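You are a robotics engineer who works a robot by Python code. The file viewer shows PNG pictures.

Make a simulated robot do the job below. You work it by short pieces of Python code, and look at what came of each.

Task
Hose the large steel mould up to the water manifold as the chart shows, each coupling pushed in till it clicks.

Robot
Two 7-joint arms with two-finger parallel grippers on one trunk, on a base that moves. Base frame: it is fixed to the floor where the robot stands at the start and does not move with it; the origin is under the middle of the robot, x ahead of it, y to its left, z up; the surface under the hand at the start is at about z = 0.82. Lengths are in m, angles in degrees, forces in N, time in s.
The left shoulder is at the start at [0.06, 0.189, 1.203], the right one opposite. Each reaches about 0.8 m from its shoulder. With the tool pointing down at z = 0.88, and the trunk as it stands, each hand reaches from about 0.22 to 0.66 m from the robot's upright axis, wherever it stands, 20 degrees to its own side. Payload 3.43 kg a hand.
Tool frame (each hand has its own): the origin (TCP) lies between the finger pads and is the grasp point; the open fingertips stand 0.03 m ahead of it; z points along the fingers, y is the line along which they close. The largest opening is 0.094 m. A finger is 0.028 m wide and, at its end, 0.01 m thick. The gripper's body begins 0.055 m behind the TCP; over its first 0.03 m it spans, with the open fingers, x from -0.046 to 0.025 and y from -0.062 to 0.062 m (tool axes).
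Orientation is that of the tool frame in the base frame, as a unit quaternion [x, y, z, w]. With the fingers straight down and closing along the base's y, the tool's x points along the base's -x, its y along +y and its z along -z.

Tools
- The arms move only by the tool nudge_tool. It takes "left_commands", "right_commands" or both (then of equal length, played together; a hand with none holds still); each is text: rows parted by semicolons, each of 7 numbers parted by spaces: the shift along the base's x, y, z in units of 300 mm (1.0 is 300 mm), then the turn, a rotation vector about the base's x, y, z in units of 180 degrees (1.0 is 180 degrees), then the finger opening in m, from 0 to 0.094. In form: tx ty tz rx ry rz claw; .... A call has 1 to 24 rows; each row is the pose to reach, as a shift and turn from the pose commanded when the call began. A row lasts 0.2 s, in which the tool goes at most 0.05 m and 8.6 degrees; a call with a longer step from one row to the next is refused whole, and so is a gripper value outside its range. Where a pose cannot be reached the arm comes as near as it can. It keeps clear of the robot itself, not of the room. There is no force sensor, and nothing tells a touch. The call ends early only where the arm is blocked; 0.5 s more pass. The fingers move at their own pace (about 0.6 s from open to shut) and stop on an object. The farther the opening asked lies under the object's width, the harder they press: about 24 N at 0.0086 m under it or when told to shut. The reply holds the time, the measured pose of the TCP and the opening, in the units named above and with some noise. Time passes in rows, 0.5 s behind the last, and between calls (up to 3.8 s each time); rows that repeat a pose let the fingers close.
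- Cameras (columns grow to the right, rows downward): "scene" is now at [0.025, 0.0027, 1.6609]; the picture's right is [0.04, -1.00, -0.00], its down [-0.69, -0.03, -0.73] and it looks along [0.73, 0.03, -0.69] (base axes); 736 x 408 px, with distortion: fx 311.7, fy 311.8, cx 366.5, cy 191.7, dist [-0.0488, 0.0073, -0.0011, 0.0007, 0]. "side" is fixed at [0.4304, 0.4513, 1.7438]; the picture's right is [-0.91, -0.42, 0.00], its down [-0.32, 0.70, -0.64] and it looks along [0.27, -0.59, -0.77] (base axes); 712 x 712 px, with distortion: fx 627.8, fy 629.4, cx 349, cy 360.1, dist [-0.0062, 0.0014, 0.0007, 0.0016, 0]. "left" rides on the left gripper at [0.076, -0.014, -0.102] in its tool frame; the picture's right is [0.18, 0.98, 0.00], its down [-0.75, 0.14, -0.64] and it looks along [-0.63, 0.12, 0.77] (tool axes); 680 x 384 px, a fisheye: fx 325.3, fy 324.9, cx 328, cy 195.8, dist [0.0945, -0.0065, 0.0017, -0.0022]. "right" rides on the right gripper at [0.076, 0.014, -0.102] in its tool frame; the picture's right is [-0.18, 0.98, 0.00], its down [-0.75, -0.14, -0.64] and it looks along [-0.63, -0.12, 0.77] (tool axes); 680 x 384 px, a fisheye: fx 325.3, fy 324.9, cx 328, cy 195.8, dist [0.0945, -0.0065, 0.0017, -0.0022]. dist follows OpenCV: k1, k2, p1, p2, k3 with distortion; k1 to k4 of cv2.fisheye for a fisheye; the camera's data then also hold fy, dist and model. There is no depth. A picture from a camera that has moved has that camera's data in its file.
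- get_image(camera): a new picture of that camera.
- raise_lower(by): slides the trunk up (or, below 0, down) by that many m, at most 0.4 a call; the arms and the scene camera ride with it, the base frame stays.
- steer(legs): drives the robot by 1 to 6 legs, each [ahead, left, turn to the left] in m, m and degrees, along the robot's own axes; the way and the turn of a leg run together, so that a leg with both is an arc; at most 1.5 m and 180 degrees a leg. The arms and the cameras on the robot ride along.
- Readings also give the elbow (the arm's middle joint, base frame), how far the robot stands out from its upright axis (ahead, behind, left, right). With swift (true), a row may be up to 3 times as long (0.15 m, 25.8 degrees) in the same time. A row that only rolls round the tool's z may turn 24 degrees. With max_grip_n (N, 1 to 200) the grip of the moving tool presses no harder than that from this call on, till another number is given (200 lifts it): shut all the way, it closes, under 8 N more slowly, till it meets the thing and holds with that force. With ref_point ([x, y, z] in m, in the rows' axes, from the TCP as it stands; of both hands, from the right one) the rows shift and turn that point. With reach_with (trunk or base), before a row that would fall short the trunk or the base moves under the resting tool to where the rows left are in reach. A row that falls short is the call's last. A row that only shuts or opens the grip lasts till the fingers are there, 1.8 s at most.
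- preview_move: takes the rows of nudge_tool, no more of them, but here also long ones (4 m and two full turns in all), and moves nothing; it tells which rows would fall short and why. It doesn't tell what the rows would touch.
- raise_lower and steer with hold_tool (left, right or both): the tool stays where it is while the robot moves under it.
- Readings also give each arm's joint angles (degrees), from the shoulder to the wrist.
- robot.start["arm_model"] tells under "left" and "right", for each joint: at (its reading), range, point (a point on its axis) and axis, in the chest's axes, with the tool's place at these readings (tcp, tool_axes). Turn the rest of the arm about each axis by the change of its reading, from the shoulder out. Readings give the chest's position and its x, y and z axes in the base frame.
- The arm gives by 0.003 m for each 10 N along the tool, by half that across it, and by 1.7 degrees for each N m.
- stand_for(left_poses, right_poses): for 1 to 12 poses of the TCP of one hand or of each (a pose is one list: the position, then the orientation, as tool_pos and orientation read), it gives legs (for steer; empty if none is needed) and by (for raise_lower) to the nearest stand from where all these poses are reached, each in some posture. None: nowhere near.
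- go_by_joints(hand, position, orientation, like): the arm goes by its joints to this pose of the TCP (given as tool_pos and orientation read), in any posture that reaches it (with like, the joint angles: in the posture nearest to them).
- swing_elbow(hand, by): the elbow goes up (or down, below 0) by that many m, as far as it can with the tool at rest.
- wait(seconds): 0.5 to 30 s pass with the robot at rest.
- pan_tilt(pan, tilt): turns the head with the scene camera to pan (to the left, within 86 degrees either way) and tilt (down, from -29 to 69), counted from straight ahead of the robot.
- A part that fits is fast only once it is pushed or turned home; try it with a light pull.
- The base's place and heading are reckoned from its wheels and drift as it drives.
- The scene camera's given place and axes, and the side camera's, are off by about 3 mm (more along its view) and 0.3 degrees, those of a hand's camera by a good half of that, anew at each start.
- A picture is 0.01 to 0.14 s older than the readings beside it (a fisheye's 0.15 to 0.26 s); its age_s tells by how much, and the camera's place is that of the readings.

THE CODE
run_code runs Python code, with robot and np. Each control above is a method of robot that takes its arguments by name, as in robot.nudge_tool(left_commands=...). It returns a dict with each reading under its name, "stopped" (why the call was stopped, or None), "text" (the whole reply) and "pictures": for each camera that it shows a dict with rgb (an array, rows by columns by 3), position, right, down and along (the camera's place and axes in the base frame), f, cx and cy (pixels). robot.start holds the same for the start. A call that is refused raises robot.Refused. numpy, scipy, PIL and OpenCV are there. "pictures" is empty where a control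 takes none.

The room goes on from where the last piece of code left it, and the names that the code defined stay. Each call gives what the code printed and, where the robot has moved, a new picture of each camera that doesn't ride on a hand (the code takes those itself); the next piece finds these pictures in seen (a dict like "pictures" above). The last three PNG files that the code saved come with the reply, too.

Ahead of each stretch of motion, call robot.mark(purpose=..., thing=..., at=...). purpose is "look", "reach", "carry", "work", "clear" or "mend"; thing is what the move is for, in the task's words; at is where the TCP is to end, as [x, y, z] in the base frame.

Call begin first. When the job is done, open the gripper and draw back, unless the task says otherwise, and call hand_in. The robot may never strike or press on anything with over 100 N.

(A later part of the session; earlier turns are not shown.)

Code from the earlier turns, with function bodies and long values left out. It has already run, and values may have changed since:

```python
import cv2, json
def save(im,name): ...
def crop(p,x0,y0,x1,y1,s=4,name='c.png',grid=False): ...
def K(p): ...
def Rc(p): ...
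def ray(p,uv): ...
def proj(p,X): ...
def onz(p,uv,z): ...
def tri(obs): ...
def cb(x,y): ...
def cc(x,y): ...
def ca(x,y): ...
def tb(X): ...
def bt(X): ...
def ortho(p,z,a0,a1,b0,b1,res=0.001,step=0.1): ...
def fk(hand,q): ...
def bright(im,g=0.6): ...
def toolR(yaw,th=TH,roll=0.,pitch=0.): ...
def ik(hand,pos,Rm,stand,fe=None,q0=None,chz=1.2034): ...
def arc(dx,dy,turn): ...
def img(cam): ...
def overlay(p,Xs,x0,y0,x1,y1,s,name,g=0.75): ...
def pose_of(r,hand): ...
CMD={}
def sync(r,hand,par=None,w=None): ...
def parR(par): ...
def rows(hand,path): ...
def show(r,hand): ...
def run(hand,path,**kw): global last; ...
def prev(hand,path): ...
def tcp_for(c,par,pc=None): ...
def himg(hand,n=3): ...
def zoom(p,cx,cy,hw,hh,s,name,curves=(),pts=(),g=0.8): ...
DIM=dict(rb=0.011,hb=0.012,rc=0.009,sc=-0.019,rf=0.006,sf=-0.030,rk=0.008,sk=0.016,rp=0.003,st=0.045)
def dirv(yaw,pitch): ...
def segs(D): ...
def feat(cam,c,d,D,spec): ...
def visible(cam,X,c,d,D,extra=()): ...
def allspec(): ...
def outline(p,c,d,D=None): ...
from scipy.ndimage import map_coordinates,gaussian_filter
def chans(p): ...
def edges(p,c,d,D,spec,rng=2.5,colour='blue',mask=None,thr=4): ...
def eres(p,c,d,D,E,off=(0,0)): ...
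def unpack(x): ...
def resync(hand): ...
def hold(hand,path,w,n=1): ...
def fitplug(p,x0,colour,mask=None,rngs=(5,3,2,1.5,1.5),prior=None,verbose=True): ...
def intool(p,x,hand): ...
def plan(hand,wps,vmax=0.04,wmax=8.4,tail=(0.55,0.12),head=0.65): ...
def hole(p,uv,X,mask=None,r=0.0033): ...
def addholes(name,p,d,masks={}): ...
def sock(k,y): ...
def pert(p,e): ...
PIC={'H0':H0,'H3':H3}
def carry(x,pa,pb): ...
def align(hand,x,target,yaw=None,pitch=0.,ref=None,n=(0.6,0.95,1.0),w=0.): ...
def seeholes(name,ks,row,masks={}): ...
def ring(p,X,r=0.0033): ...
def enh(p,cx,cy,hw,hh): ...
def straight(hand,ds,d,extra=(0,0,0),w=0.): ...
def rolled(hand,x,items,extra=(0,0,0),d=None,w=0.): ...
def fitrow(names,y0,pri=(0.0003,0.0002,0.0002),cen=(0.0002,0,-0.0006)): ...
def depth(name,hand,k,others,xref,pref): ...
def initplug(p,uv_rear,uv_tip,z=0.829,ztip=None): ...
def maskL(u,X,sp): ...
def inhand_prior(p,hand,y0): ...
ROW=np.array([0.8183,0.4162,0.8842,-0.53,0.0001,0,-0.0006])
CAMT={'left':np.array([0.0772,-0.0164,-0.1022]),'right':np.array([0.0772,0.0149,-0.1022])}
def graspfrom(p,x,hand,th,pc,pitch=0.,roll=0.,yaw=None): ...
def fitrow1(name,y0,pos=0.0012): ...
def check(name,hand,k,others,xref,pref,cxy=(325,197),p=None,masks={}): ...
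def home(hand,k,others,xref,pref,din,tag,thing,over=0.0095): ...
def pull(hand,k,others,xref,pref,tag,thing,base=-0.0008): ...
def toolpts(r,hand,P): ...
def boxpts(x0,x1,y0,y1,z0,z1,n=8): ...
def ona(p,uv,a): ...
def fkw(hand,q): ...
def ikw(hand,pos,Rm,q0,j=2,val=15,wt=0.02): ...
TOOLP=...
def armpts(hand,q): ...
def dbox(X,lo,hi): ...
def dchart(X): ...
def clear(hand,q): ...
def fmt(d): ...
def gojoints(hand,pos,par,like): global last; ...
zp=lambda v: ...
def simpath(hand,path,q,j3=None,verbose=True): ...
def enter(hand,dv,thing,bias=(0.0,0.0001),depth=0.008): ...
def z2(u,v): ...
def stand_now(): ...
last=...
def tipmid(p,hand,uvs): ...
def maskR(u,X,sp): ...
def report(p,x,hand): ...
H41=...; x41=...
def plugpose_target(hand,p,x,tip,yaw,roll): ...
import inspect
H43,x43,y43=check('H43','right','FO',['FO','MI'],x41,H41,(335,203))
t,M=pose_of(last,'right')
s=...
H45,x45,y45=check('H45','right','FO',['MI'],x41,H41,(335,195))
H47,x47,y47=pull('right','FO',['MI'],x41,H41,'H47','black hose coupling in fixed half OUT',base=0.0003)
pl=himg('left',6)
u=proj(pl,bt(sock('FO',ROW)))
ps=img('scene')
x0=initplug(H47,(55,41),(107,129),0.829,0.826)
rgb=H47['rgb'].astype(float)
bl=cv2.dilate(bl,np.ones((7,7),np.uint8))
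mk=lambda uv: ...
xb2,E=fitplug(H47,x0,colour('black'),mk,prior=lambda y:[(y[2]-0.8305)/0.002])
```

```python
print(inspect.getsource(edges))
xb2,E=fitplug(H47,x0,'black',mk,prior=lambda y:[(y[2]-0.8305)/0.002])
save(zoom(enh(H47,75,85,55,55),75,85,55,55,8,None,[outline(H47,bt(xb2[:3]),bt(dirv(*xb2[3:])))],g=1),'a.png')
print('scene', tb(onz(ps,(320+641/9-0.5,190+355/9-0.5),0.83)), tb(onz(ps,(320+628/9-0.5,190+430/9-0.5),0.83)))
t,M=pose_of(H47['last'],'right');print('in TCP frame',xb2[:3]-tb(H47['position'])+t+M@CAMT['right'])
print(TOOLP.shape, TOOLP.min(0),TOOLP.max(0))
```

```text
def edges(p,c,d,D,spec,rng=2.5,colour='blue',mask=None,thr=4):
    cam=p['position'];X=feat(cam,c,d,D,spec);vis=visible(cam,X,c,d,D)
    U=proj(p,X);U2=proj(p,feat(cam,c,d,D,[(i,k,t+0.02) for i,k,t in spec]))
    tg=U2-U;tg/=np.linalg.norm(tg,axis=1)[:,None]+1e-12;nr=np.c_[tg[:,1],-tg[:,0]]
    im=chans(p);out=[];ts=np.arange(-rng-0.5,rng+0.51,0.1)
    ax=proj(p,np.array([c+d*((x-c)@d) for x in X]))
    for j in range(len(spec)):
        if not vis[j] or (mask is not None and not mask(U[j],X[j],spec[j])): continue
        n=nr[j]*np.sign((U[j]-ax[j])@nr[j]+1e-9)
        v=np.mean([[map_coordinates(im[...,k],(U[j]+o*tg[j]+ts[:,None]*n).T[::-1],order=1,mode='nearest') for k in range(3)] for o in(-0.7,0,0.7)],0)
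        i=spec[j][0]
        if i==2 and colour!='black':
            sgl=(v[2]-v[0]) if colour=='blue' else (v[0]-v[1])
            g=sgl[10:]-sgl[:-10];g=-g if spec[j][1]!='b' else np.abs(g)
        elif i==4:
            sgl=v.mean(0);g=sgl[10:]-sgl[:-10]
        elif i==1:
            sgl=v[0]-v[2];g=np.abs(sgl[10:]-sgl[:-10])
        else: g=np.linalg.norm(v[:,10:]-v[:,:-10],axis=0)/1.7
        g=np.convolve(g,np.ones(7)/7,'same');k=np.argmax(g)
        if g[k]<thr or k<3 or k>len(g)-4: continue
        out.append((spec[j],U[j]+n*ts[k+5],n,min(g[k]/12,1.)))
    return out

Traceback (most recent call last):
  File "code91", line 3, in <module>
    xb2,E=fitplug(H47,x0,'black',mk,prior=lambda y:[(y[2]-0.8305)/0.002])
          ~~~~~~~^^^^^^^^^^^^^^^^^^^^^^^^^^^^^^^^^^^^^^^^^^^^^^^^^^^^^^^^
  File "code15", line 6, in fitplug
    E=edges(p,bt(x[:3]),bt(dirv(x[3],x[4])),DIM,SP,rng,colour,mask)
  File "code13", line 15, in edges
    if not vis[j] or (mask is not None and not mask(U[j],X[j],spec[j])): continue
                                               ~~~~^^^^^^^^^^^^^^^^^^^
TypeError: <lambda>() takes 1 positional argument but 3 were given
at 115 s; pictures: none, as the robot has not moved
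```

```python
mk=lambda uv,*a: not bl[int(np.clip(round(uv[1]),0,383)),int(np.clip(round(uv[0]),0,679))]
xb2,E=fitplug(H47,x0,'black',mk,prior=lambda y:[(y[2]-0.8305)/0.002])
save(zoom(enh(H47,75,85,55,55),75,85,55,55,8,None,[outline(H47,bt(xb2[:3]),bt(dirv(*xb2[3:])))],g=1),'a.png')
print('scene', tb(onz(ps,(320+641/9-0.5,190+355/9-0.5),0.83)), tb(onz(ps,(320+628/9-0.5,190+430/9-0.5),0.83)))
t,M=pose_of(H47['last'],'right');print('in TCP frame',xb2[:3]-tb(H47['position'])+t+M@CAMT['right'])
print(TOOLP.shape, TOOLP.min(0),TOOLP.max(0));print(np.round(TOOLP,3).tolist())
```

```text
plug [  0.7562   0.0739   0.8291 -13.4593   2.9135] n 76 rms 0.52 sd [0.0005 0.0009 0.0008 0.5713 0.6761]
scene [0.7587 0.0791 0.83  ] [0.7301 0.0852 0.83  ]
in TCP frame [0.755  0.0754 0.8248]
(168, 3) [-0.046 -0.062 -0.13 ] [0.1   0.062 0.03 ]
[[-0.014, -0.032, 0.0], [-0.014, -0.032, 0.03], [-0.014, 0.032, 0.0], [-0.014, 0.032, 0.03], [-0.014, -0.032, 0.0], [-0.014, -0.032, 0.03], [-0.014, -0.032, 0.0], [-0.014, 0.032, 0.0], [0.014, -0.032, 0.0], [0.014, -0.032, 0.03], [0.014, -0.032, 0.0], [0.014, 0.032, 0.0], [0.0, -0.032, 0.0], [0.0, -0.032, 0.03], [0.0, 0.032, 0.0], [0.0, 0.032, 0.03], [-0.014, 0.0, 0.0], [-0.014, 0.0, 0.03], [-0.014, -0.032, 0.015], [-0.014, 0.032, 0.015], [0.014, 0.0, 0.0], [0.014, 0.0, 0.03], [0.014, -0.032, 0.015], [0.014, 0.032, 0.015], [0.014, -0.032, 0.0], [0.014, -0.032, 0.03], [0.014, 0.032, 0.0], [0.014, 0.032, 0.03], [-0.014, 0.032, 0.0], [-0.014, 0.032, 0.03], [-0.014, -0.032, 0.03], [-0.014, 0.032, 0.03], [0.014, 0.032, 0.0], [0.014, 0.032, 0.03], [0.014, -0.032, 0.03], [0.014, 0.032, 0.03], [-0.025, -0.062, -0.11], [-0.025, -0.062, -0.05], [-0.025, 0.062, -0.11], [-0.025, 0.062, -0.05], [-0.025, -0.062, -0.11], [-0.025, -0.062, -0.05], [-0.025, -0.062, -0.11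], [-0.025, 0.062, -0.11], [0.025, -0.062, -0.11], [0.025, -0.062, -0.05], [0.025, -0.062, -0.11], [0.025, 0.062, -0.11], [-0.012, -0.062, -0.11], [-0.012, -0.062, -0.05], [-0.012, 0.062, -0.11], [-0.012, 0.062, -0.05], [-0.025, -0.031, -0.11], [-0.025, -0.031, -0.05], [-0.025, -0.062, -0.095], [-0.025, 0.062, -0.095], [0.025, -0.031, -0.11], [0.025, -0.031, -0.05], [0.025, -0.062, -0.095], [0.025, 0.062, -0.095], [0.0, -0.062, -0.11], [0.0, -0.062, -0.05], [0.0, 0.062, -0.11], [0.0, 0.062, -0.05], [-0.025, 0.0, -0.11], [-0.025, 0.0, -0.05], [-0.025, -0.062, -0.08], [-0.025, 0.062, -0.08], [0.025, 0.0, -0.11], [0.025, 0.0, -0.05], [0.025, -0.062, -0.08], [0.025, 0.062, -0.08], [0.013, -0.062, -0.11], [0.013, -0.062, -0.05], [0.013, 0.062, -0.11], [0.013, 0.062, -0.05], [-0.025, 0.031, -0.11], [-0.025, 0.031, -0.05], [-0.025, -0.062, -0.065], [-0.025, 0.062, -0.065], [0.025, 0.031, -0.11], [0.025, 0.031, -0.05], [0.025, -0.062, -0.065], [0.025, 0.062, -0.065], [0.025, -0.062, -0.11], [0.025, -0.062, -0.05], [0.025, 0.062, -0.11], [0.025, 0.062, -0.05], [-0.025, 0.062, -0.11], [-0.025, 0.062, -0.05], [-0.025, -0.062, -0.05], [-0.025, 0.062, -0.05], [0.025, 0.062, -0.11], [0.025, 0.062, -0.05], [0.025, -0.062, -0.05], [0.025, 0.062, -0.05], [-0.046, -0.022, -0.1], [-0.046, -0.022, -0.06], [-0.046, 0.022, -0.1], [-0.046, 0.022, -0.06], [-0.046, -0.022, -0.1], [-0.046, -0.022, -0.06], [-0.046, -0.022, -0.1], [-0.046, 0.022, -0.1], [-0.025, -0.022, -0.1], [-0.025, -0.022, -0.06], [-0.025, -0.022, -0.1], [-0.025, 0.022, -0.1], [-0.036, -0.022, -0.1], [-0.036, -0.022, -0.06], [-0.036, 0.022, -0.1], [-0.036, 0.022, -0.06], [-0.046, 0.0, -0.1], [-0.046, 0.0, -0.06], [-0.046, -0.022, -0.08], [-0.046, 0.022, -0.08], [-0.025, 0.0, -0.1], [-0.025, 0.0, -0.06], [-0.025, -0.022, -0.08],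 [-0.025, 0.022, -0.08], [-0.025, -0.022, -0.1], [-0.025, -0.022, -0.06], [-0.025, 0.022, -0.1], [-0.025, 0.022, -0.06], [-0.046, 0.022, -0.1], [-0.046, 0.022, -0.06], [-0.046, -0.022, -0.06], [-0.046, 0.022, -0.06], [-0.025, 0.022, -0.1], [-0.025, 0.022, -0.06], [-0.025, -0.022, -0.06], [-0.025, 0.022, -0.06], [0.066, -0.035, -0.13], [0.066, -0.035, -0.095], [0.066, 0.035, -0.13], [0.066, 0.035, -0.095], [0.066, -0.035, -0.13], [0.066, -0.035, -0.095], [0.066, -0.035, -0.13], [0.066, 0.035, -0.13], [0.1, -0.035, -0.13], [0.1, -0.035, -0.095], [0.1, -0.035, -0.13], [0.1, 0.035, -0.13], [0.083, -0.035, -0.13], [0.083, -0.035, -0.095], [0.083, 0.035, -0.13], [0.083, 0.035, -0.095], [0.066, 0.0, -0.13], [0.066, 0.0, -0.095], [0.066, -0.035, -0.112], [0.066, 0.035, -0.112], [0.1, 0.0, -0.13], [0.1, 0.0, -0.095], [0.1, -0.035, -0.112], [0.1, 0.035, -0.112], [0.1, -0.035, -0.13], [0.1, -0.035, -0.095], [0.1, 0.035, -0.13], [0.1, 0.035, -0.095], [0.066, 0.035, -0.13], [0.066, 0.035, -0.095], [0.066, -0.035, -0.095], [0.066, 0.035, -0.095], [0.1, 0.035, -0.13], [0.1, 0.035, -0.095], [0.1, -0.035, -0.095], [0.1, 0.035, -0.095]]
at 115 s; pictures: a.png
```

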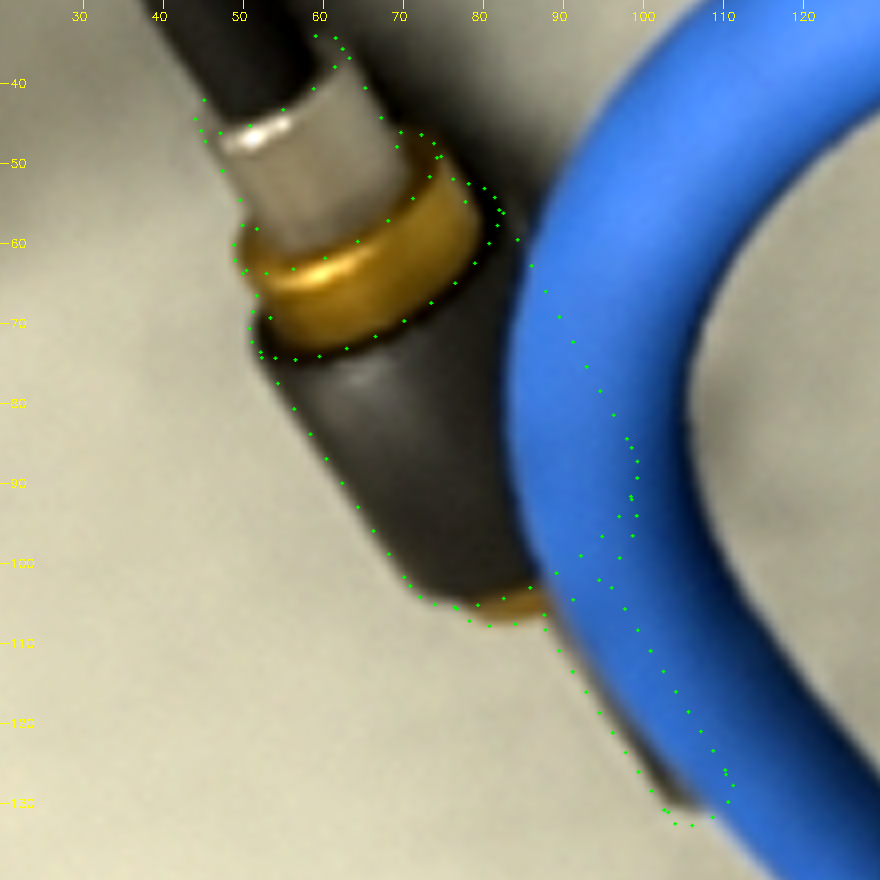

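```python
qR=np.array(last['right_joint angles'],float)
t_,M_,P_,A_=fkw('right',qR);print([np.round(M_.T@(p-t_),3) for p in P_])
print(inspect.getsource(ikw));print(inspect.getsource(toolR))
c2=np.array([0.757,0.077,0.8295])
for th in (8,12,15,18,21):
  for yaw in (-13,-22,-30):
    out=[]
    for ro in (0,5):
        par=(yaw,th,ro,0);g=tcp_for(c2,par,np.array([-0.0006,0,0.025]))
        for j3 in (10,40):
            q,e=ikw('right',g,parR(par),qR,30,j3,0.01);cl=clear('right',q)
            out.append('ro%d j3 %d: ch %.3f mo %.3f e%.0f J6 %d'%(ro,q[2],cl['chart'],cl['mould'],e,q[5]))
    print(th,yaw,' | '.join(out))
pl=himg('left');crop(bright(pl['rgb'],0.7),200,100,420,260,6,'a.png')
print(list(PIC.keys()))
```

```text
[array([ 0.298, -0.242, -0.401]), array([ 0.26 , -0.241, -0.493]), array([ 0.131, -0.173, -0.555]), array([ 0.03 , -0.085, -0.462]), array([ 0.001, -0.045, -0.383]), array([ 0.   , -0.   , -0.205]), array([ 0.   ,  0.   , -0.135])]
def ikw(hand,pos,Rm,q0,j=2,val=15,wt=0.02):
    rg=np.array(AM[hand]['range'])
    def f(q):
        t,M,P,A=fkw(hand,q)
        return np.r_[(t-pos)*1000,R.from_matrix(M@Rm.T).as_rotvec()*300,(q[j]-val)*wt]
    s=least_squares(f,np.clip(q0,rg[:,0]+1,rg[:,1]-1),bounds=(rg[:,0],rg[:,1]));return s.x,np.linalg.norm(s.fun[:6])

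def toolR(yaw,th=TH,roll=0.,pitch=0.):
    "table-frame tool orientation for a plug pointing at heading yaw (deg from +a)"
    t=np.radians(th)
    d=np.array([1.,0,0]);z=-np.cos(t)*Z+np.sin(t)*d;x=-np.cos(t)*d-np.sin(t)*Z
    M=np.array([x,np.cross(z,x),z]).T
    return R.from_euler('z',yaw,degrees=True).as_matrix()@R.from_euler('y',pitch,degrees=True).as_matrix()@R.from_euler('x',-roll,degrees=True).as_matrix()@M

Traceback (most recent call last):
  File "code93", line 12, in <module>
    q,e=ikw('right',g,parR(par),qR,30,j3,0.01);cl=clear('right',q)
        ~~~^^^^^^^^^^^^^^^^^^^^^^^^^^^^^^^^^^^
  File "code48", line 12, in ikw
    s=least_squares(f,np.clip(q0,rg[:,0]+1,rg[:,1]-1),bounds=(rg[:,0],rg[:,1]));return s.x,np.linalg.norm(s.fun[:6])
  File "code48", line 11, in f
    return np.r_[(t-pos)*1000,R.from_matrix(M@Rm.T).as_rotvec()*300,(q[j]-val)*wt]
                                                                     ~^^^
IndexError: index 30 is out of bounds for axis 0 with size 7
at 115 s; pictures: none, as the robot has not moved
```

```python
for th in (8,12,15,18,21):
  for yaw in (-13,-22,-30):
    out=[]
    for ro in (0,5):
        par=(yaw,th,ro,0);g=tcp_for(c2,par,np.array([-0.0006,0,0.025]))
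        for j3 in (10,40):
            q,e=ikw('right',g,parR(par),qR,2,j3,0.01);cl=clear('right',q)
            out.append('ro%d j3 %d: ch %.3f mo %.3f e%.0f J6 %d'%(ro,q[2],cl['chart'],cl['mould'],e,q[5]))
    print(th,yaw,' | '.join(out))
pl=himg('left');crop(bright(pl['rgb'],0.7),200,100,420,260,6,'a.png')
print(list(PIC.keys()))
```

```text
8 -13 ro0 j3 10: ch 0.010 mo 0.024 e0 J6 4 | ro0 j3 40: ch 0.010 mo 0.024 e0 J6 7 | ro5 j3 10: ch 0.020 mo 0.022 e0 J6 10 | ro5 j3 40: ch 0.017 mo 0.022 e0 J6 14
8 -22 ro0 j3 10: ch 0.013 mo 0.022 e0 J6 5 | ro0 j3 40: ch 0.012 mo 0.022 e0 J6 9 | ro5 j3 10: ch 0.026 mo 0.019 e0 J6 12 | ro5 j3 40: ch 0.022 mo 0.019 e0 J6 17
8 -30 ro0 j3 10: ch 0.016 mo 0.018 e0 J6 7 | ro0 j3 40: ch 0.014 mo 0.018 e0 J6 11 | ro5 j3 10: ch 0.031 mo 0.015 e0 J6 14 | ro5 j3 40: ch 0.026 mo 0.015 e0 J6 19
12 -13 ro0 j3 10: ch -0.001 mo 0.030 e0 J6 7 | ro0 j3 40: ch -0.002 mo 0.030 e0 J6 6 | ro5 j3 10: ch 0.011 mo 0.028 e0 J6 10 | ro5 j3 40: ch 0.008 mo 0.028 e0 J6 12
12 -22 ro0 j3 10: ch 0.003 mo 0.028 e0 J6 8 | ro0 j3 40: ch 0.002 mo 0.028 e0 J6 8 | ro5 j3 10: ch 0.018 mo 0.025 e0 J6 12 | ro5 j3 40: ch 0.015 mo 0.025 e0 J6 14
12 -30 ro0 j3 10: ch 0.008 mo 0.023 e0 J6 9 | ro0 j3 40: ch 0.006 mo 0.023 e0 J6 10 | ro5 j3 10: ch 0.025 mo 0.020 e0 J6 14 | ro5 j3 40: ch 0.021 mo 0.020 e0 J6 17
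15 -13 ro0 j3 11: ch -0.008 mo 0.035 e0 J6 12 | ro0 j3 40: ch -0.010 mo 0.035 e0 J6 8 | ro5 j3 10: ch 0.005 mo 0.033 e0 J6 13 | ro5 j3 40: ch 0.003 mo 0.033 e0 J6 12
15 -22 ro0 j3 10: ch -0.002 mo 0.032 e0 J6 12 | ro0 j3 40: ch -0.004 mo 0.032 e0 J6 9 | ro5 j3 10: ch 0.014 mo 0.029 e0 J6 13 | ro5 j3 40: ch 0.011 mo 0.029 e0 J6 14
15 -30 ro0 j3 10: ch 0.005 mo 0.026 e0 J6 12 | ro0 j3 40: ch 0.003 mo 0.026 e0 J6 11 | ro5 j3 10: ch 0.022 mo 0.023 e0 J6 15 | ro5 j3 40: ch 0.019 mo 0.023 e0 J6 17
18 -13 ro0 j3 28: ch -0.014 mo 0.040 e0 J6 14 | ro0 j3 40: ch -0.016 mo 0.040 e0 J6 12 | ro5 j3 10: ch 0.001 mo 0.038 e0 J6 16 | ro5 j3 40: ch -0.000 mo 0.038 e0 J6 14
18 -22 ro0 j3 16: ch -0.005 mo 0.036 e0 J6 15 | ro0 j3 40: ch -0.007 mo 0.036 e0 J6 13 | ro5 j3 10: ch 0.012 mo 0.034 e0 J6 16 | ro5 j3 40: ch 0.010 mo 0.034 e0 J6 16
18 -30 ro0 j3 10: ch 0.004 mo 0.030 e0 J6 15 | ro0 j3 40: ch 0.002 mo 0.030 e0 J6 14 | ro5 j3 10: ch 0.022 mo 0.027 e0 J6 17 | ro5 j3 40: ch 0.018 mo 0.027 e0 J6 18
21 -13 ro0 j3 39: ch -0.018 mo 0.040 e0 J6 17 | ro0 j3 40: ch -0.018 mo 0.040 e0 J6 17 | ro5 j3 10: ch -0.001 mo 0.040 e0 J6 20 | ro5 j3 40: ch -0.001 mo 0.040 e0 J6 17
21 -22 ro0 j3 29: ch -0.007 mo 0.036 e0 J6 18 | ro0 j3 40: ch -0.007 mo 0.036 e0 J6 17 | ro5 j3 10: ch 0.011 mo 0.036 e0 J6 19 | ro5 j3 40: ch 0.011 mo 0.036 e0 J6 18
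21 -30 ro0 j3 16: ch 0.004 mo 0.033 e0 J6 19 | ro0 j3 40: ch 0.004 mo 0.033 e0 J6 17 | ro5 j3 10: ch 0.023 mo 0.030 e0 J6 20 | ro5 j3 40: ch 0.020 mo 0.030 e0 J6 20
['H0', 'H3', 'H4', 'H5', 'H6', 'H7', 'H8', 'H9', 'H10', 'H11', 'H12', 'H15', 'H19', 'H20', 'H21', 'H22', 'H27', 'H28', 'H29', 'H30', 'H31', 'H34', 'H35', 'H36', 'H37', 'HL', 'H42', 'H43', 'H44', 'H45', 'H46', 'H47']
at 115 s; pictures: a.png
```

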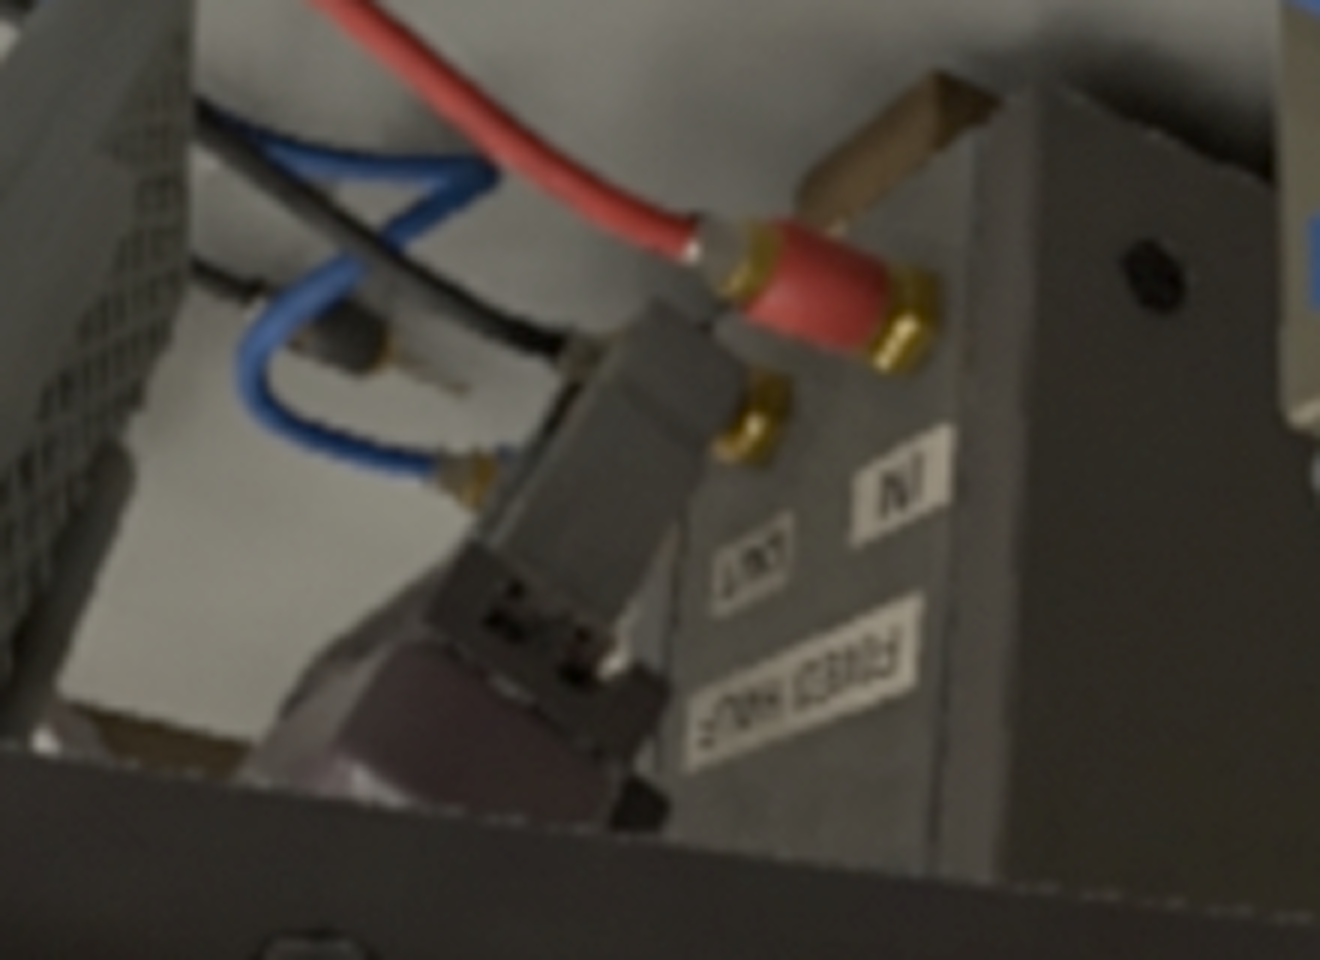

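```python
sp=robot.start['pictures'];print(sp.keys())
p=sp['side'];u=proj(p,bt(np.array([0.82,0.176,0.95])));print(u)
crop(bright(p['rgb'],0.6),int(u[0])-110,int(u[1])-100,int(u[0])+110,int(u[1])+100,5,'a.png')
p=sp['scene'];u=proj(p,bt(np.array([0.82,0.176,0.95])));print(u)
crop(bright(p['rgb'],0.6),int(u[0])-60,int(u[1])-55,int(u[0])+60,int(u[1])+55,9,'b.png')
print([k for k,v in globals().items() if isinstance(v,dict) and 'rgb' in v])
```

```text
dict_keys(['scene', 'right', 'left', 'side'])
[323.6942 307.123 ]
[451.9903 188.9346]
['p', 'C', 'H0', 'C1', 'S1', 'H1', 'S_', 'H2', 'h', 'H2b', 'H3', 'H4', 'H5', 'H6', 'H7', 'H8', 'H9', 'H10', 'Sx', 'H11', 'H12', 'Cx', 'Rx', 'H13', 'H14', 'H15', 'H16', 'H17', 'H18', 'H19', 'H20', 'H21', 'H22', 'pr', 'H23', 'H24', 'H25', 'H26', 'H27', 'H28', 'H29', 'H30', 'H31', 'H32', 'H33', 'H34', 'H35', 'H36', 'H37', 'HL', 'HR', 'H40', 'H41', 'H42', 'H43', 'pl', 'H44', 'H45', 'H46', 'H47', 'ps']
at 115 s; pictures: a.png, b.png
```

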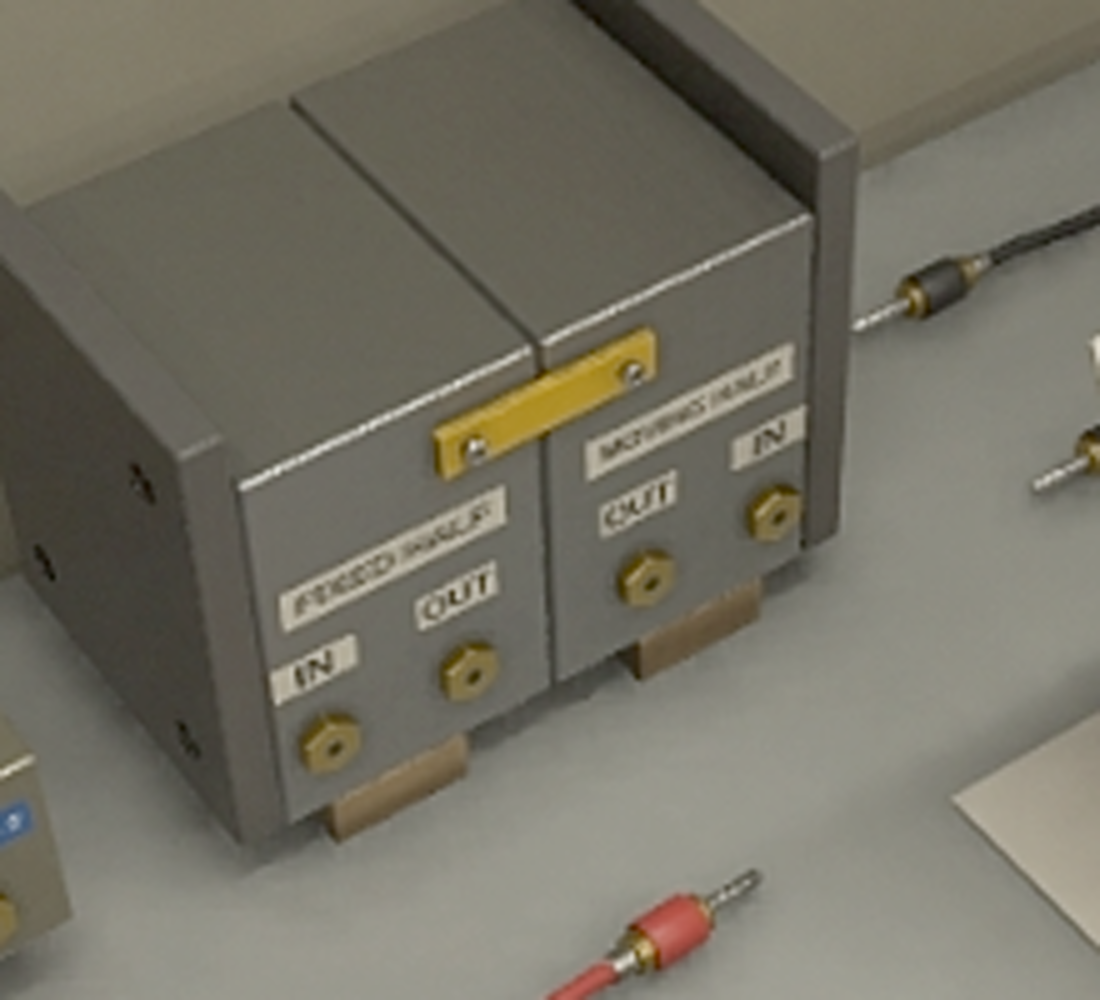

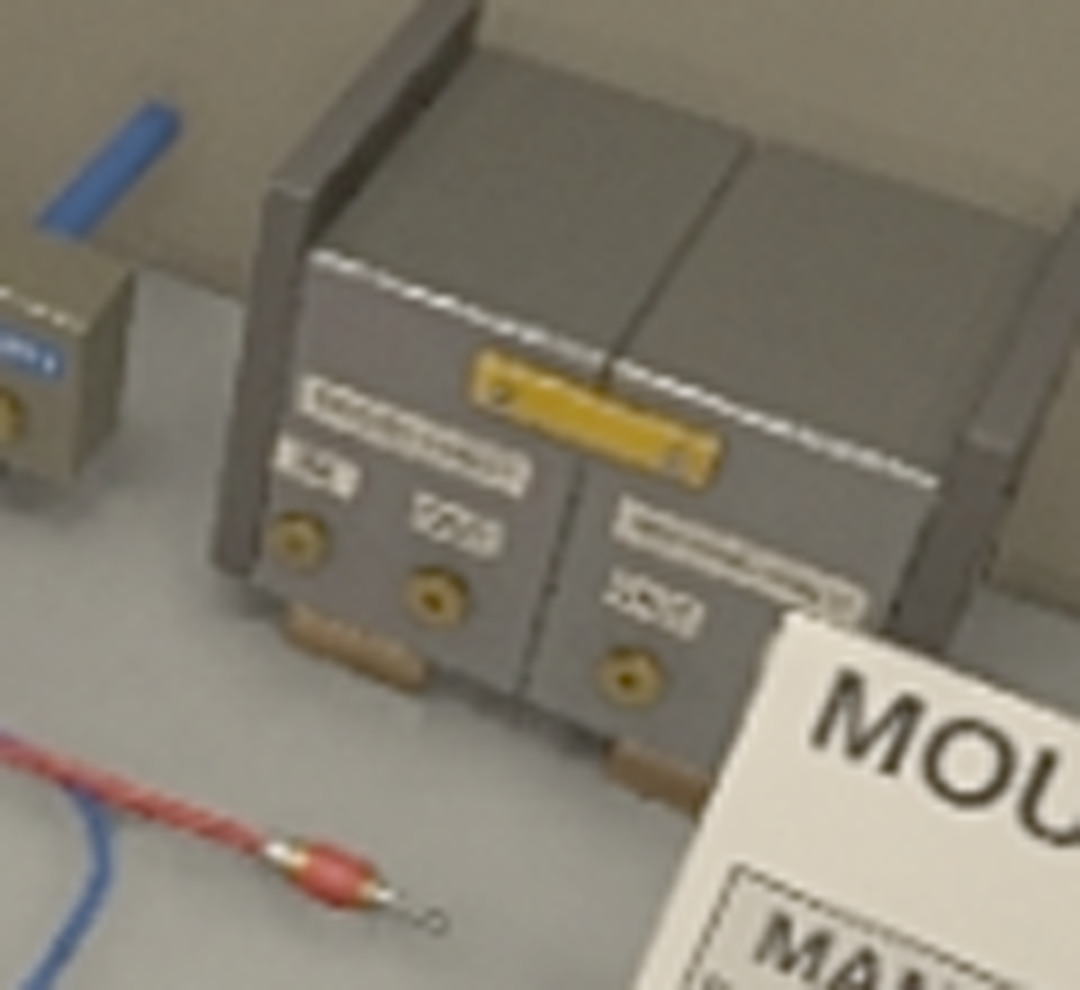

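```python
from scipy.ndimage import distance_transform_edt
def bluemask(p,thr=10):
    r_=p['rgb'].astype(float);return (r_[...,2]-r_[...,0]>thr)
views=[H43,H45,H47,pl,ps]
A,B,Zz=np.meshgrid(np.arange(0.66,0.80,0.0015),np.arange(0.10,0.22,0.0015),np.arange(0.82,0.93,0.0015),indexing='ij')
X=np.c_[A.ravel(),B.ravel(),Zz.ravel()];sc=np.zeros(len(X));
ok=np.ones(len(X),bool)
for p in (H43,H45,pl,ps):
    m=bluemask(p,6);d=distance_transform_edt(~m)
    u=proj(p,bt(X));v=map_coordinates(d,u.T[::-1],order=1,mode='nearest')
    ok&=v<(1.5 if p is not ps else 1.5)
BH=X[ok];print(len(BH))
import matplotlib;matplotlib.use('Agg');import matplotlib.pyplot as plt
fig,ax=plt.subplots(1,2,figsize=(13,7))
s=ax[0].scatter(BH[:,1],BH[:,0],c=BH[:,2],s=6);ax[0].invert_xaxis();ax[0].set_aspect('equal');plt.colorbar(s);ax[0].grid()
ax[1].scatter(BH[:,0],BH[:,2],c=BH[:,1],s=6);ax[1].set_aspect('equal');ax[1].grid()
fig.savefig('a.png')
```

```text
14189
Traceback (most recent call last):
  File "code96", line 14, in <module>
    import matplotlib;matplotlib.use('Agg');import matplotlib.pyplot as plt
    ^^^^^^^^^^^^^^^^^
ModuleNotFoundError: No module named 'matplotlib'
at 115 s; pictures: none, as the robot has not moved
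```

```python
def topview(sets,name,a0=0.58,a1=0.85,b0=0.0,b1=0.27,S=3500):
    im=np.full((int((a1-a0)*S),int((b1-b0)*S),3),255,np.uint8)
    for a in np.arange(a0,a1,0.02):
        y=int((a1-a)*S);cv2.line(im,(0,y),(im.shape[1],y),(210,210,210),1);cv2.putText(im,'%.2f'%a,(2,y-2),0,0.45,(0,0,0),1)
    for b in np.arange(b0,b1,0.02):
        x=int((b1-b)*S);cv2.line(im,(x,0),(x,im.shape[0]),(210,210,210),1);cv2.putText(im,'%.2f'%b,(x+2,12),0,0.45,(0,0,0),1)
    for P,col in sets:
        P=P[np.argsort(P[:,2])]
        for p in P:
            c=col or tuple(int(v) for v in cv2.applyColorMap(np.uint8([[np.clip((p[2]-0.82)/0.1,0,1)*255]]),cv2.COLORMAP_JET)[0,0,::-1])
            cv2.circle(im,(int((b1-p[1])*S),int((a1-p[0])*S)),3,c,-1)
    save(im,name)
topview([(BH,None)],'a.png')
for a in np.arange(0.69,0.80,0.01):
    m=(abs(BH[:,0]-a)<0.002)&(BH[:,1]<0.155)&(BH[:,2]>0.85)
    if m.any(): print(round(a,2),BH[m,1].min().round(3),BH[m,1].max().round(3),BH[m,2].min().round(3),BH[m,2].max().round(3))
print(BH[:,2].max())
```

```text
0.72 0.145 0.154 0.872 0.887
0.73 0.136 0.154 0.857 0.89
0.74 0.133 0.154 0.851 0.89
0.75 0.132 0.145 0.875 0.892
0.76 0.129 0.145 0.875 0.892
0.77 0.129 0.141 0.877 0.889
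0.78 0.129 0.133 0.877 0.883
0.8949999999999972
at 115 s; pictures: a.png
```

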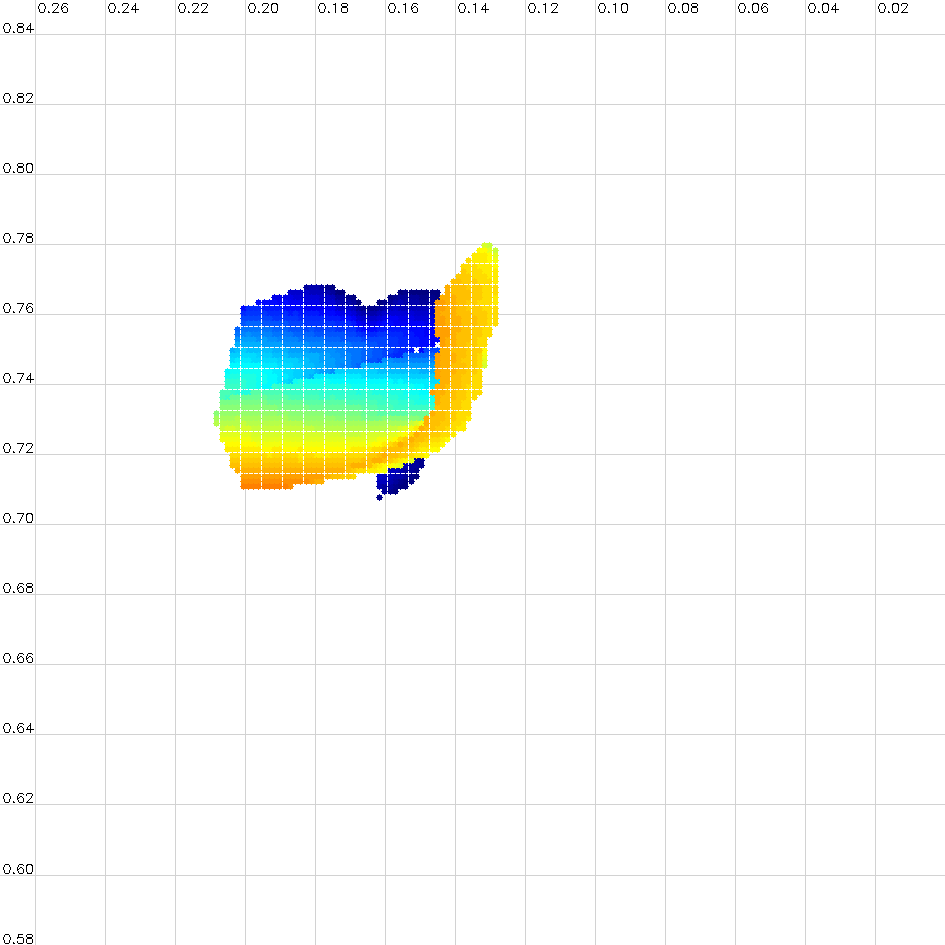

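```python
c0=dict(CMD['right']);print(c0['p'],pose_of(last,'right')[0])
parG=(-30,18,3,0);pcG=np.array([-0.002,0,0.025])
g=tcp_for(c2,parG,pcG);print(g)
CMD['right']['p']=pose_of(last,'right')[0]+np.array([-0.004,-0.003,0.001])
p0=CMD['right']['p'];zt=CMD['right']['M'][:,2]
CMD['right']['w']=0.034
wps=[(p0-zt*0.036,CMD['right']['par'],0.034),((0.765,0.17,0.946),(-12,20,2,0),0.038),((0.755,0.105,0.938),(-26,18,4,0),0.042),(g+[0,0.003,0.06],parG,0.042),(g+[0,0,0.04],parG,0.042)]
path=plan('right',wps,vmax=0.035)
path=[(p0,CMD['right']['M'],0.034,CMD['right']['par'])]+path
qs=simpath('right',path+[(g,parR(parG),0.042,parG)],qR)
r=prev('right',path+[(g,parR(parG),0.042,parG)])
print('insertion')
for th in (18,):
  for ro in (0,10,15,20,25,30):
    o=[]
    for da in (-0.055,-0.04,-0.02,0,0.009):
        par=(-0.53,th,ro,0);gi=tcp_for(np.array([0.7998+da,0.0762,0.8845]),par,np.array([-0.003,0,0.0263]))
        for j3 in (15,45):
            q,e=ikw('right',gi,parR(par),qs[-1],2,j3,0.01);cl=clear('right',q)
            o.append('%.3f/%.3f/J6 %d'%(cl['chart'],cl['mould'],q[5]))
    print(ro,' | '.join(o))
```

```text
[0.7839 0.2097 0.9077] [0.7877 0.214  0.9059]
[0.7493 0.0829 0.8526]
[0.784 0.211 0.907] [-1. 22.  0. -0.] [-35.  48.  46.  60. -58.  14.  90.] 0.0 chart 0.095 mould 0.010
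[0.776 0.211 0.927] [-1. 22.  0. -0.] [-36.  43.  46.  64. -59.  15.  92.] 0.0 chart 0.097 mould 0.017
[0.767 0.197 0.944] [-5. 21.  1. -0.] [-35.  39.  46.  69. -58.  16.  94.] 0.0 chart 0.078 mould 0.024
[0.765 0.169 0.946] [-12.  20.   2.   0.] [-33.  38.  46.  71. -55.  19.  96.] 0.0 chart 0.060 mould 0.024
[0.761 0.137 0.944] [-19.  19.   3.   0.] [-30.  37.  46.  73. -53.  20.  98.] 0.0 chart 0.039 mould 0.026
[0.755 0.106 0.938] [-26.  18.   4.   0.] [-27.  37.  46.  75. -54.  21. 103.] 0.0 chart 0.025 mould 0.027
[0.749 0.086 0.914] [-30.  18.   3.   0.] [-25.  41.  46.  76. -64.  18. 116.] 0.0 chart 0.012 mould 0.029
[0.749 0.083 0.897] [-30.  18.   3.   0.] [-24.  44.  46.  74. -68.  17. 120.] 0.0 chart 0.008 mould 0.029
[0.749 0.083 0.893] [-30.  18.   3.   0.] [-24.  45.  46.  74. -69.  17. 120.] 0.0 chart 0.008 mould 0.029
[0.749 0.083 0.853] [-30  18   3   0] [-24.  52.  46.  68. -75.  17. 126.] 0.0 chart 0.011 mould 0.029
worst chart 0.008 mould 0.010 manif 0.116 low -0.002 wall 0.212
10 every row is in reach
insertion
0 -0.038/0.059/J6 12 | -0.038/0.059/J6 11 | -0.025/0.044/J6 12 | -0.025/0.044/J6 9 | -0.007/0.024/J6 11 | -0.007/0.024/J6 6 | 0.012/0.004/J6 8 | 0.012/0.004/J6 4 | 0.020/0.000/J6 6 | 0.020/0.000/J6 5
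10 -0.009/0.059/J6 18 | -0.009/0.059/J6 16 | -0.005/0.044/J6 17 | -0.005/0.044/J6 15 | 0.002/0.024/J6 16 | 0.002/0.024/J6 15 | 0.019/0.004/J6 15 | 0.019/0.004/J6 16 | 0.027/0.000/J6 15 | 0.027/0.000/J6 17
15 0.000/0.059/J6 21 | 0.000/0.059/J6 21 | 0.000/0.044/J6 21 | 0.000/0.044/J6 21 | 0.002/0.024/J6 20 | 0.002/0.024/J6 21 | 0.019/0.004/J6 20 | 0.019/0.004/J6 22 | 0.027/0.000/J6 20 | 0.027/0.000/J6 23
20 0.000/0.058/J6 25 | 0.000/0.058/J6 26 | 0.003/0.043/J6 25 | 0.003/0.043/J6 26 | 0.009/0.023/J6 25 | 0.009/0.023/J6 27 | 0.021/0.003/J6 26 | 0.021/0.003/J6 28 | 0.028/0.000/J6 26 | 0.028/0.000/J6 29
25 0.005/0.058/J6 30 | 0.005/0.058/J6 31 | 0.011/0.043/J6 30 | 0.011/0.043/J6 32 | 0.019/0.023/J6 31 | 0.019/0.023/J6 33 | 0.028/0.003/J6 31 | 0.028/0.003/J6 34 | 0.034/0.000/J6 32 | 0.034/0.000/J6 35
30 0.013/0.058/J6 35 | 0.013/0.058/J6 37 | 0.016/0.043/J6 36 | 0.016/0.043/J6 38 | 0.026/0.023/J6 36 | 0.026/0.023/J6 39 | 0.036/0.003/J6 37 | 0.036/0.003/J6 40 | 0.041/0.000/J6 38 | 0.041/0.000/J6 41
at 115 s; pictures: scene, side
```

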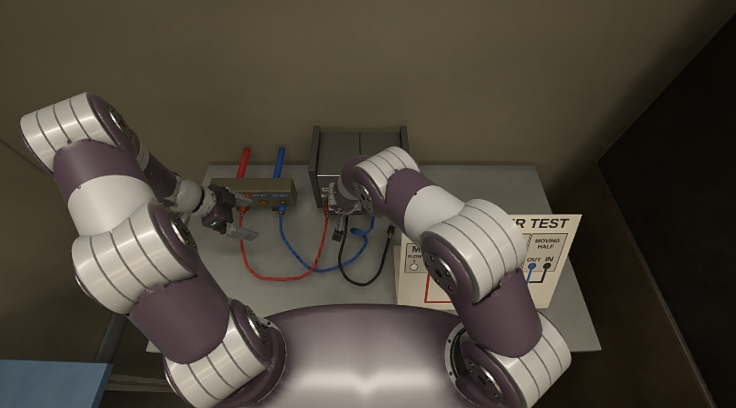

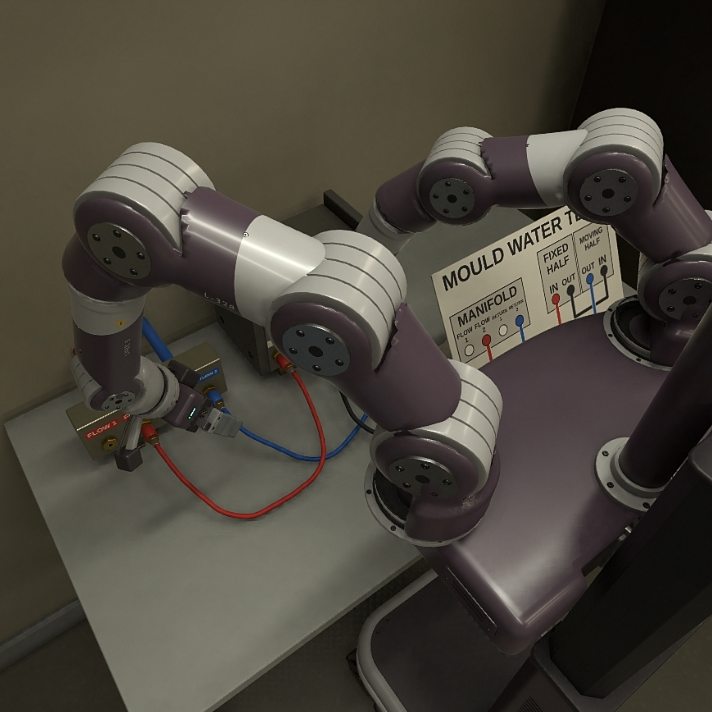

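```python
def armover(p,hand,q,x0,y0,x1,y1,s,name,extra=[]):
    c=cv2.resize(np.ascontiguousarray(bright(p['rgb'],0.6)[y0:y1,x0:x1]),None,fx=s,fy=s,interpolation=cv2.INTER_CUBIC)
    Pp=armpts(hand,q)[len(TOOLP):][20:50]
    for P in Pp[::3]:
        X=bt(P[:3]);v=X-p['position'];v/=np.linalg.norm(v);e1=np.cross(v,[0,0,1.]);e1/=np.linalg.norm(e1);e2=np.cross(v,e1)
        ph=np.linspace(0,2*np.pi,40);U=(proj(p,X+P[3]*(np.outer(np.cos(ph),e1)+np.outer(np.sin(ph),e2)))-[x0,y0]+.5)*s-.5
        for u in U: cv2.circle(c,(int(u[0]),int(u[1])),1,(0,255,0),-1)
    for X in extra:
        u=(proj(p,bt(np.array(X)))-[x0,y0]+.5)*s-.5;cv2.drawMarker(c,(int(u[0]),int(u[1])),(255,0,255),cv2.MARKER_CROSS,12,2)
    save(c,name)
pS=img('side');ps=img('scene')
armover(pS,'right',qR,330,120,530,320,5,'a.png',[(0.67,0.07,1.078)])
armover(ps,'right',qR,310,130,450,260,7,'b.png',[(0.67,0.07,1.078)])
```

```text
at 115 s; pictures: a.png, b.png
```

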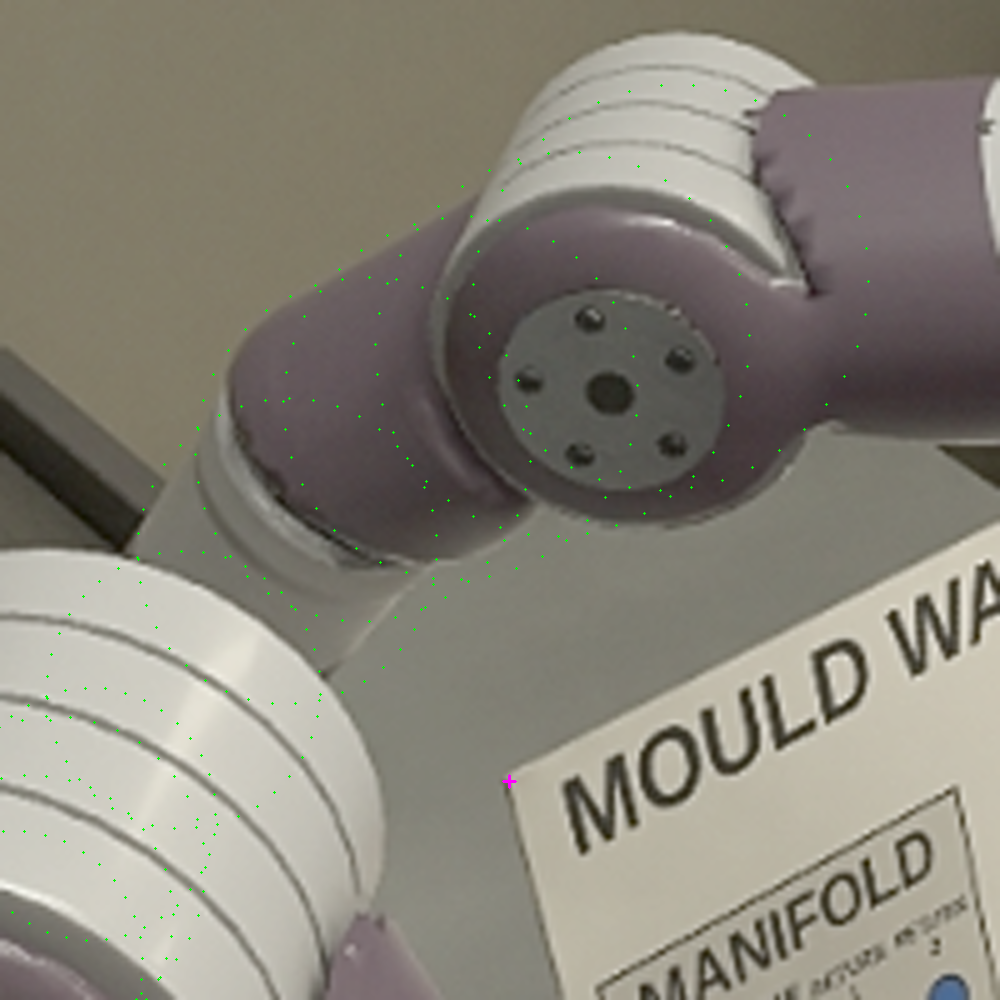

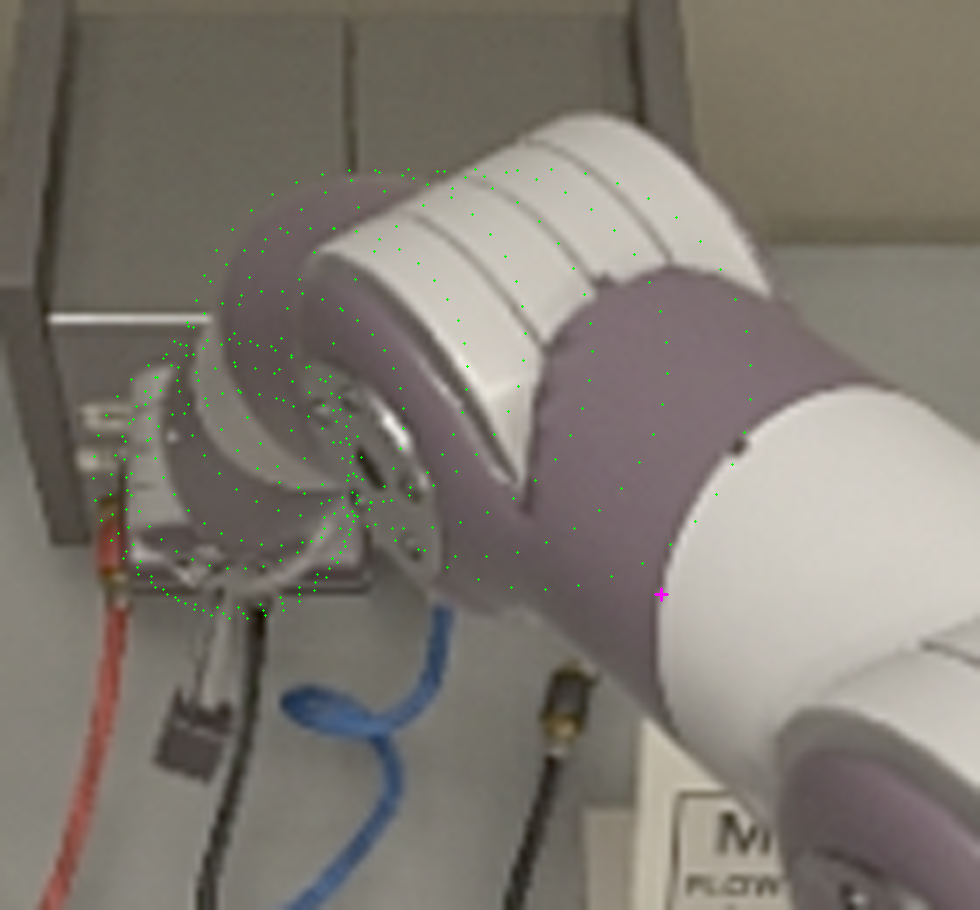

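```python
parH=(-31,18,4.5,0)
wps=[(p0-zt*0.036,CMD['right']['par'],0.034),((0.765,0.17,0.946),(-12,20,2,0),0.038),((0.756,0.105,0.938),(-27,18,5,0),0.042),(g+[0.002,0.001,0.06],parH,0.042),(g+[0.001,-0.001,0.04],parH,0.042)]
path=[(p0,CMD['right']['M'],0.034,CMD['right']['par'])]+plan('right',wps,vmax=0.035)
qs=simpath('right',path,qR,verbose=False)
robot.mark(purpose='clear',thing='black hose coupling in fixed half OUT',at=[float(v) for v in bt(path[2][0])])
robot.mark(purpose='reach',thing='second black hose coupling',at=[float(v) for v in bt(g)])
run('right',path)
H48=himg('right');crop(bright(H48['rgb'],0.8),0,0,680,384,2,'b.png')
print(fmt(clear('right',np.array(last['right_joint angles'],float))))
```

```text
worst chart 0.014 mould 0.010 manif 0.116 low 0.037 wall 0.212
right t 117.6 stopped None tcp [0.7509 0.0827 0.8939] err mm [0.7 0.8 1.3] rot err [-0.08  0.18 -0.12] w 0.0416 q [-24.9, 41.9, 53.8, 65.5, -56.2, 20.8, 107.8] chest z 1.2657
chart 0.015 mould 0.028 manif 0.231 low 0.039 wall 0.230
at 118 s; pictures: scene, side, b.png
```

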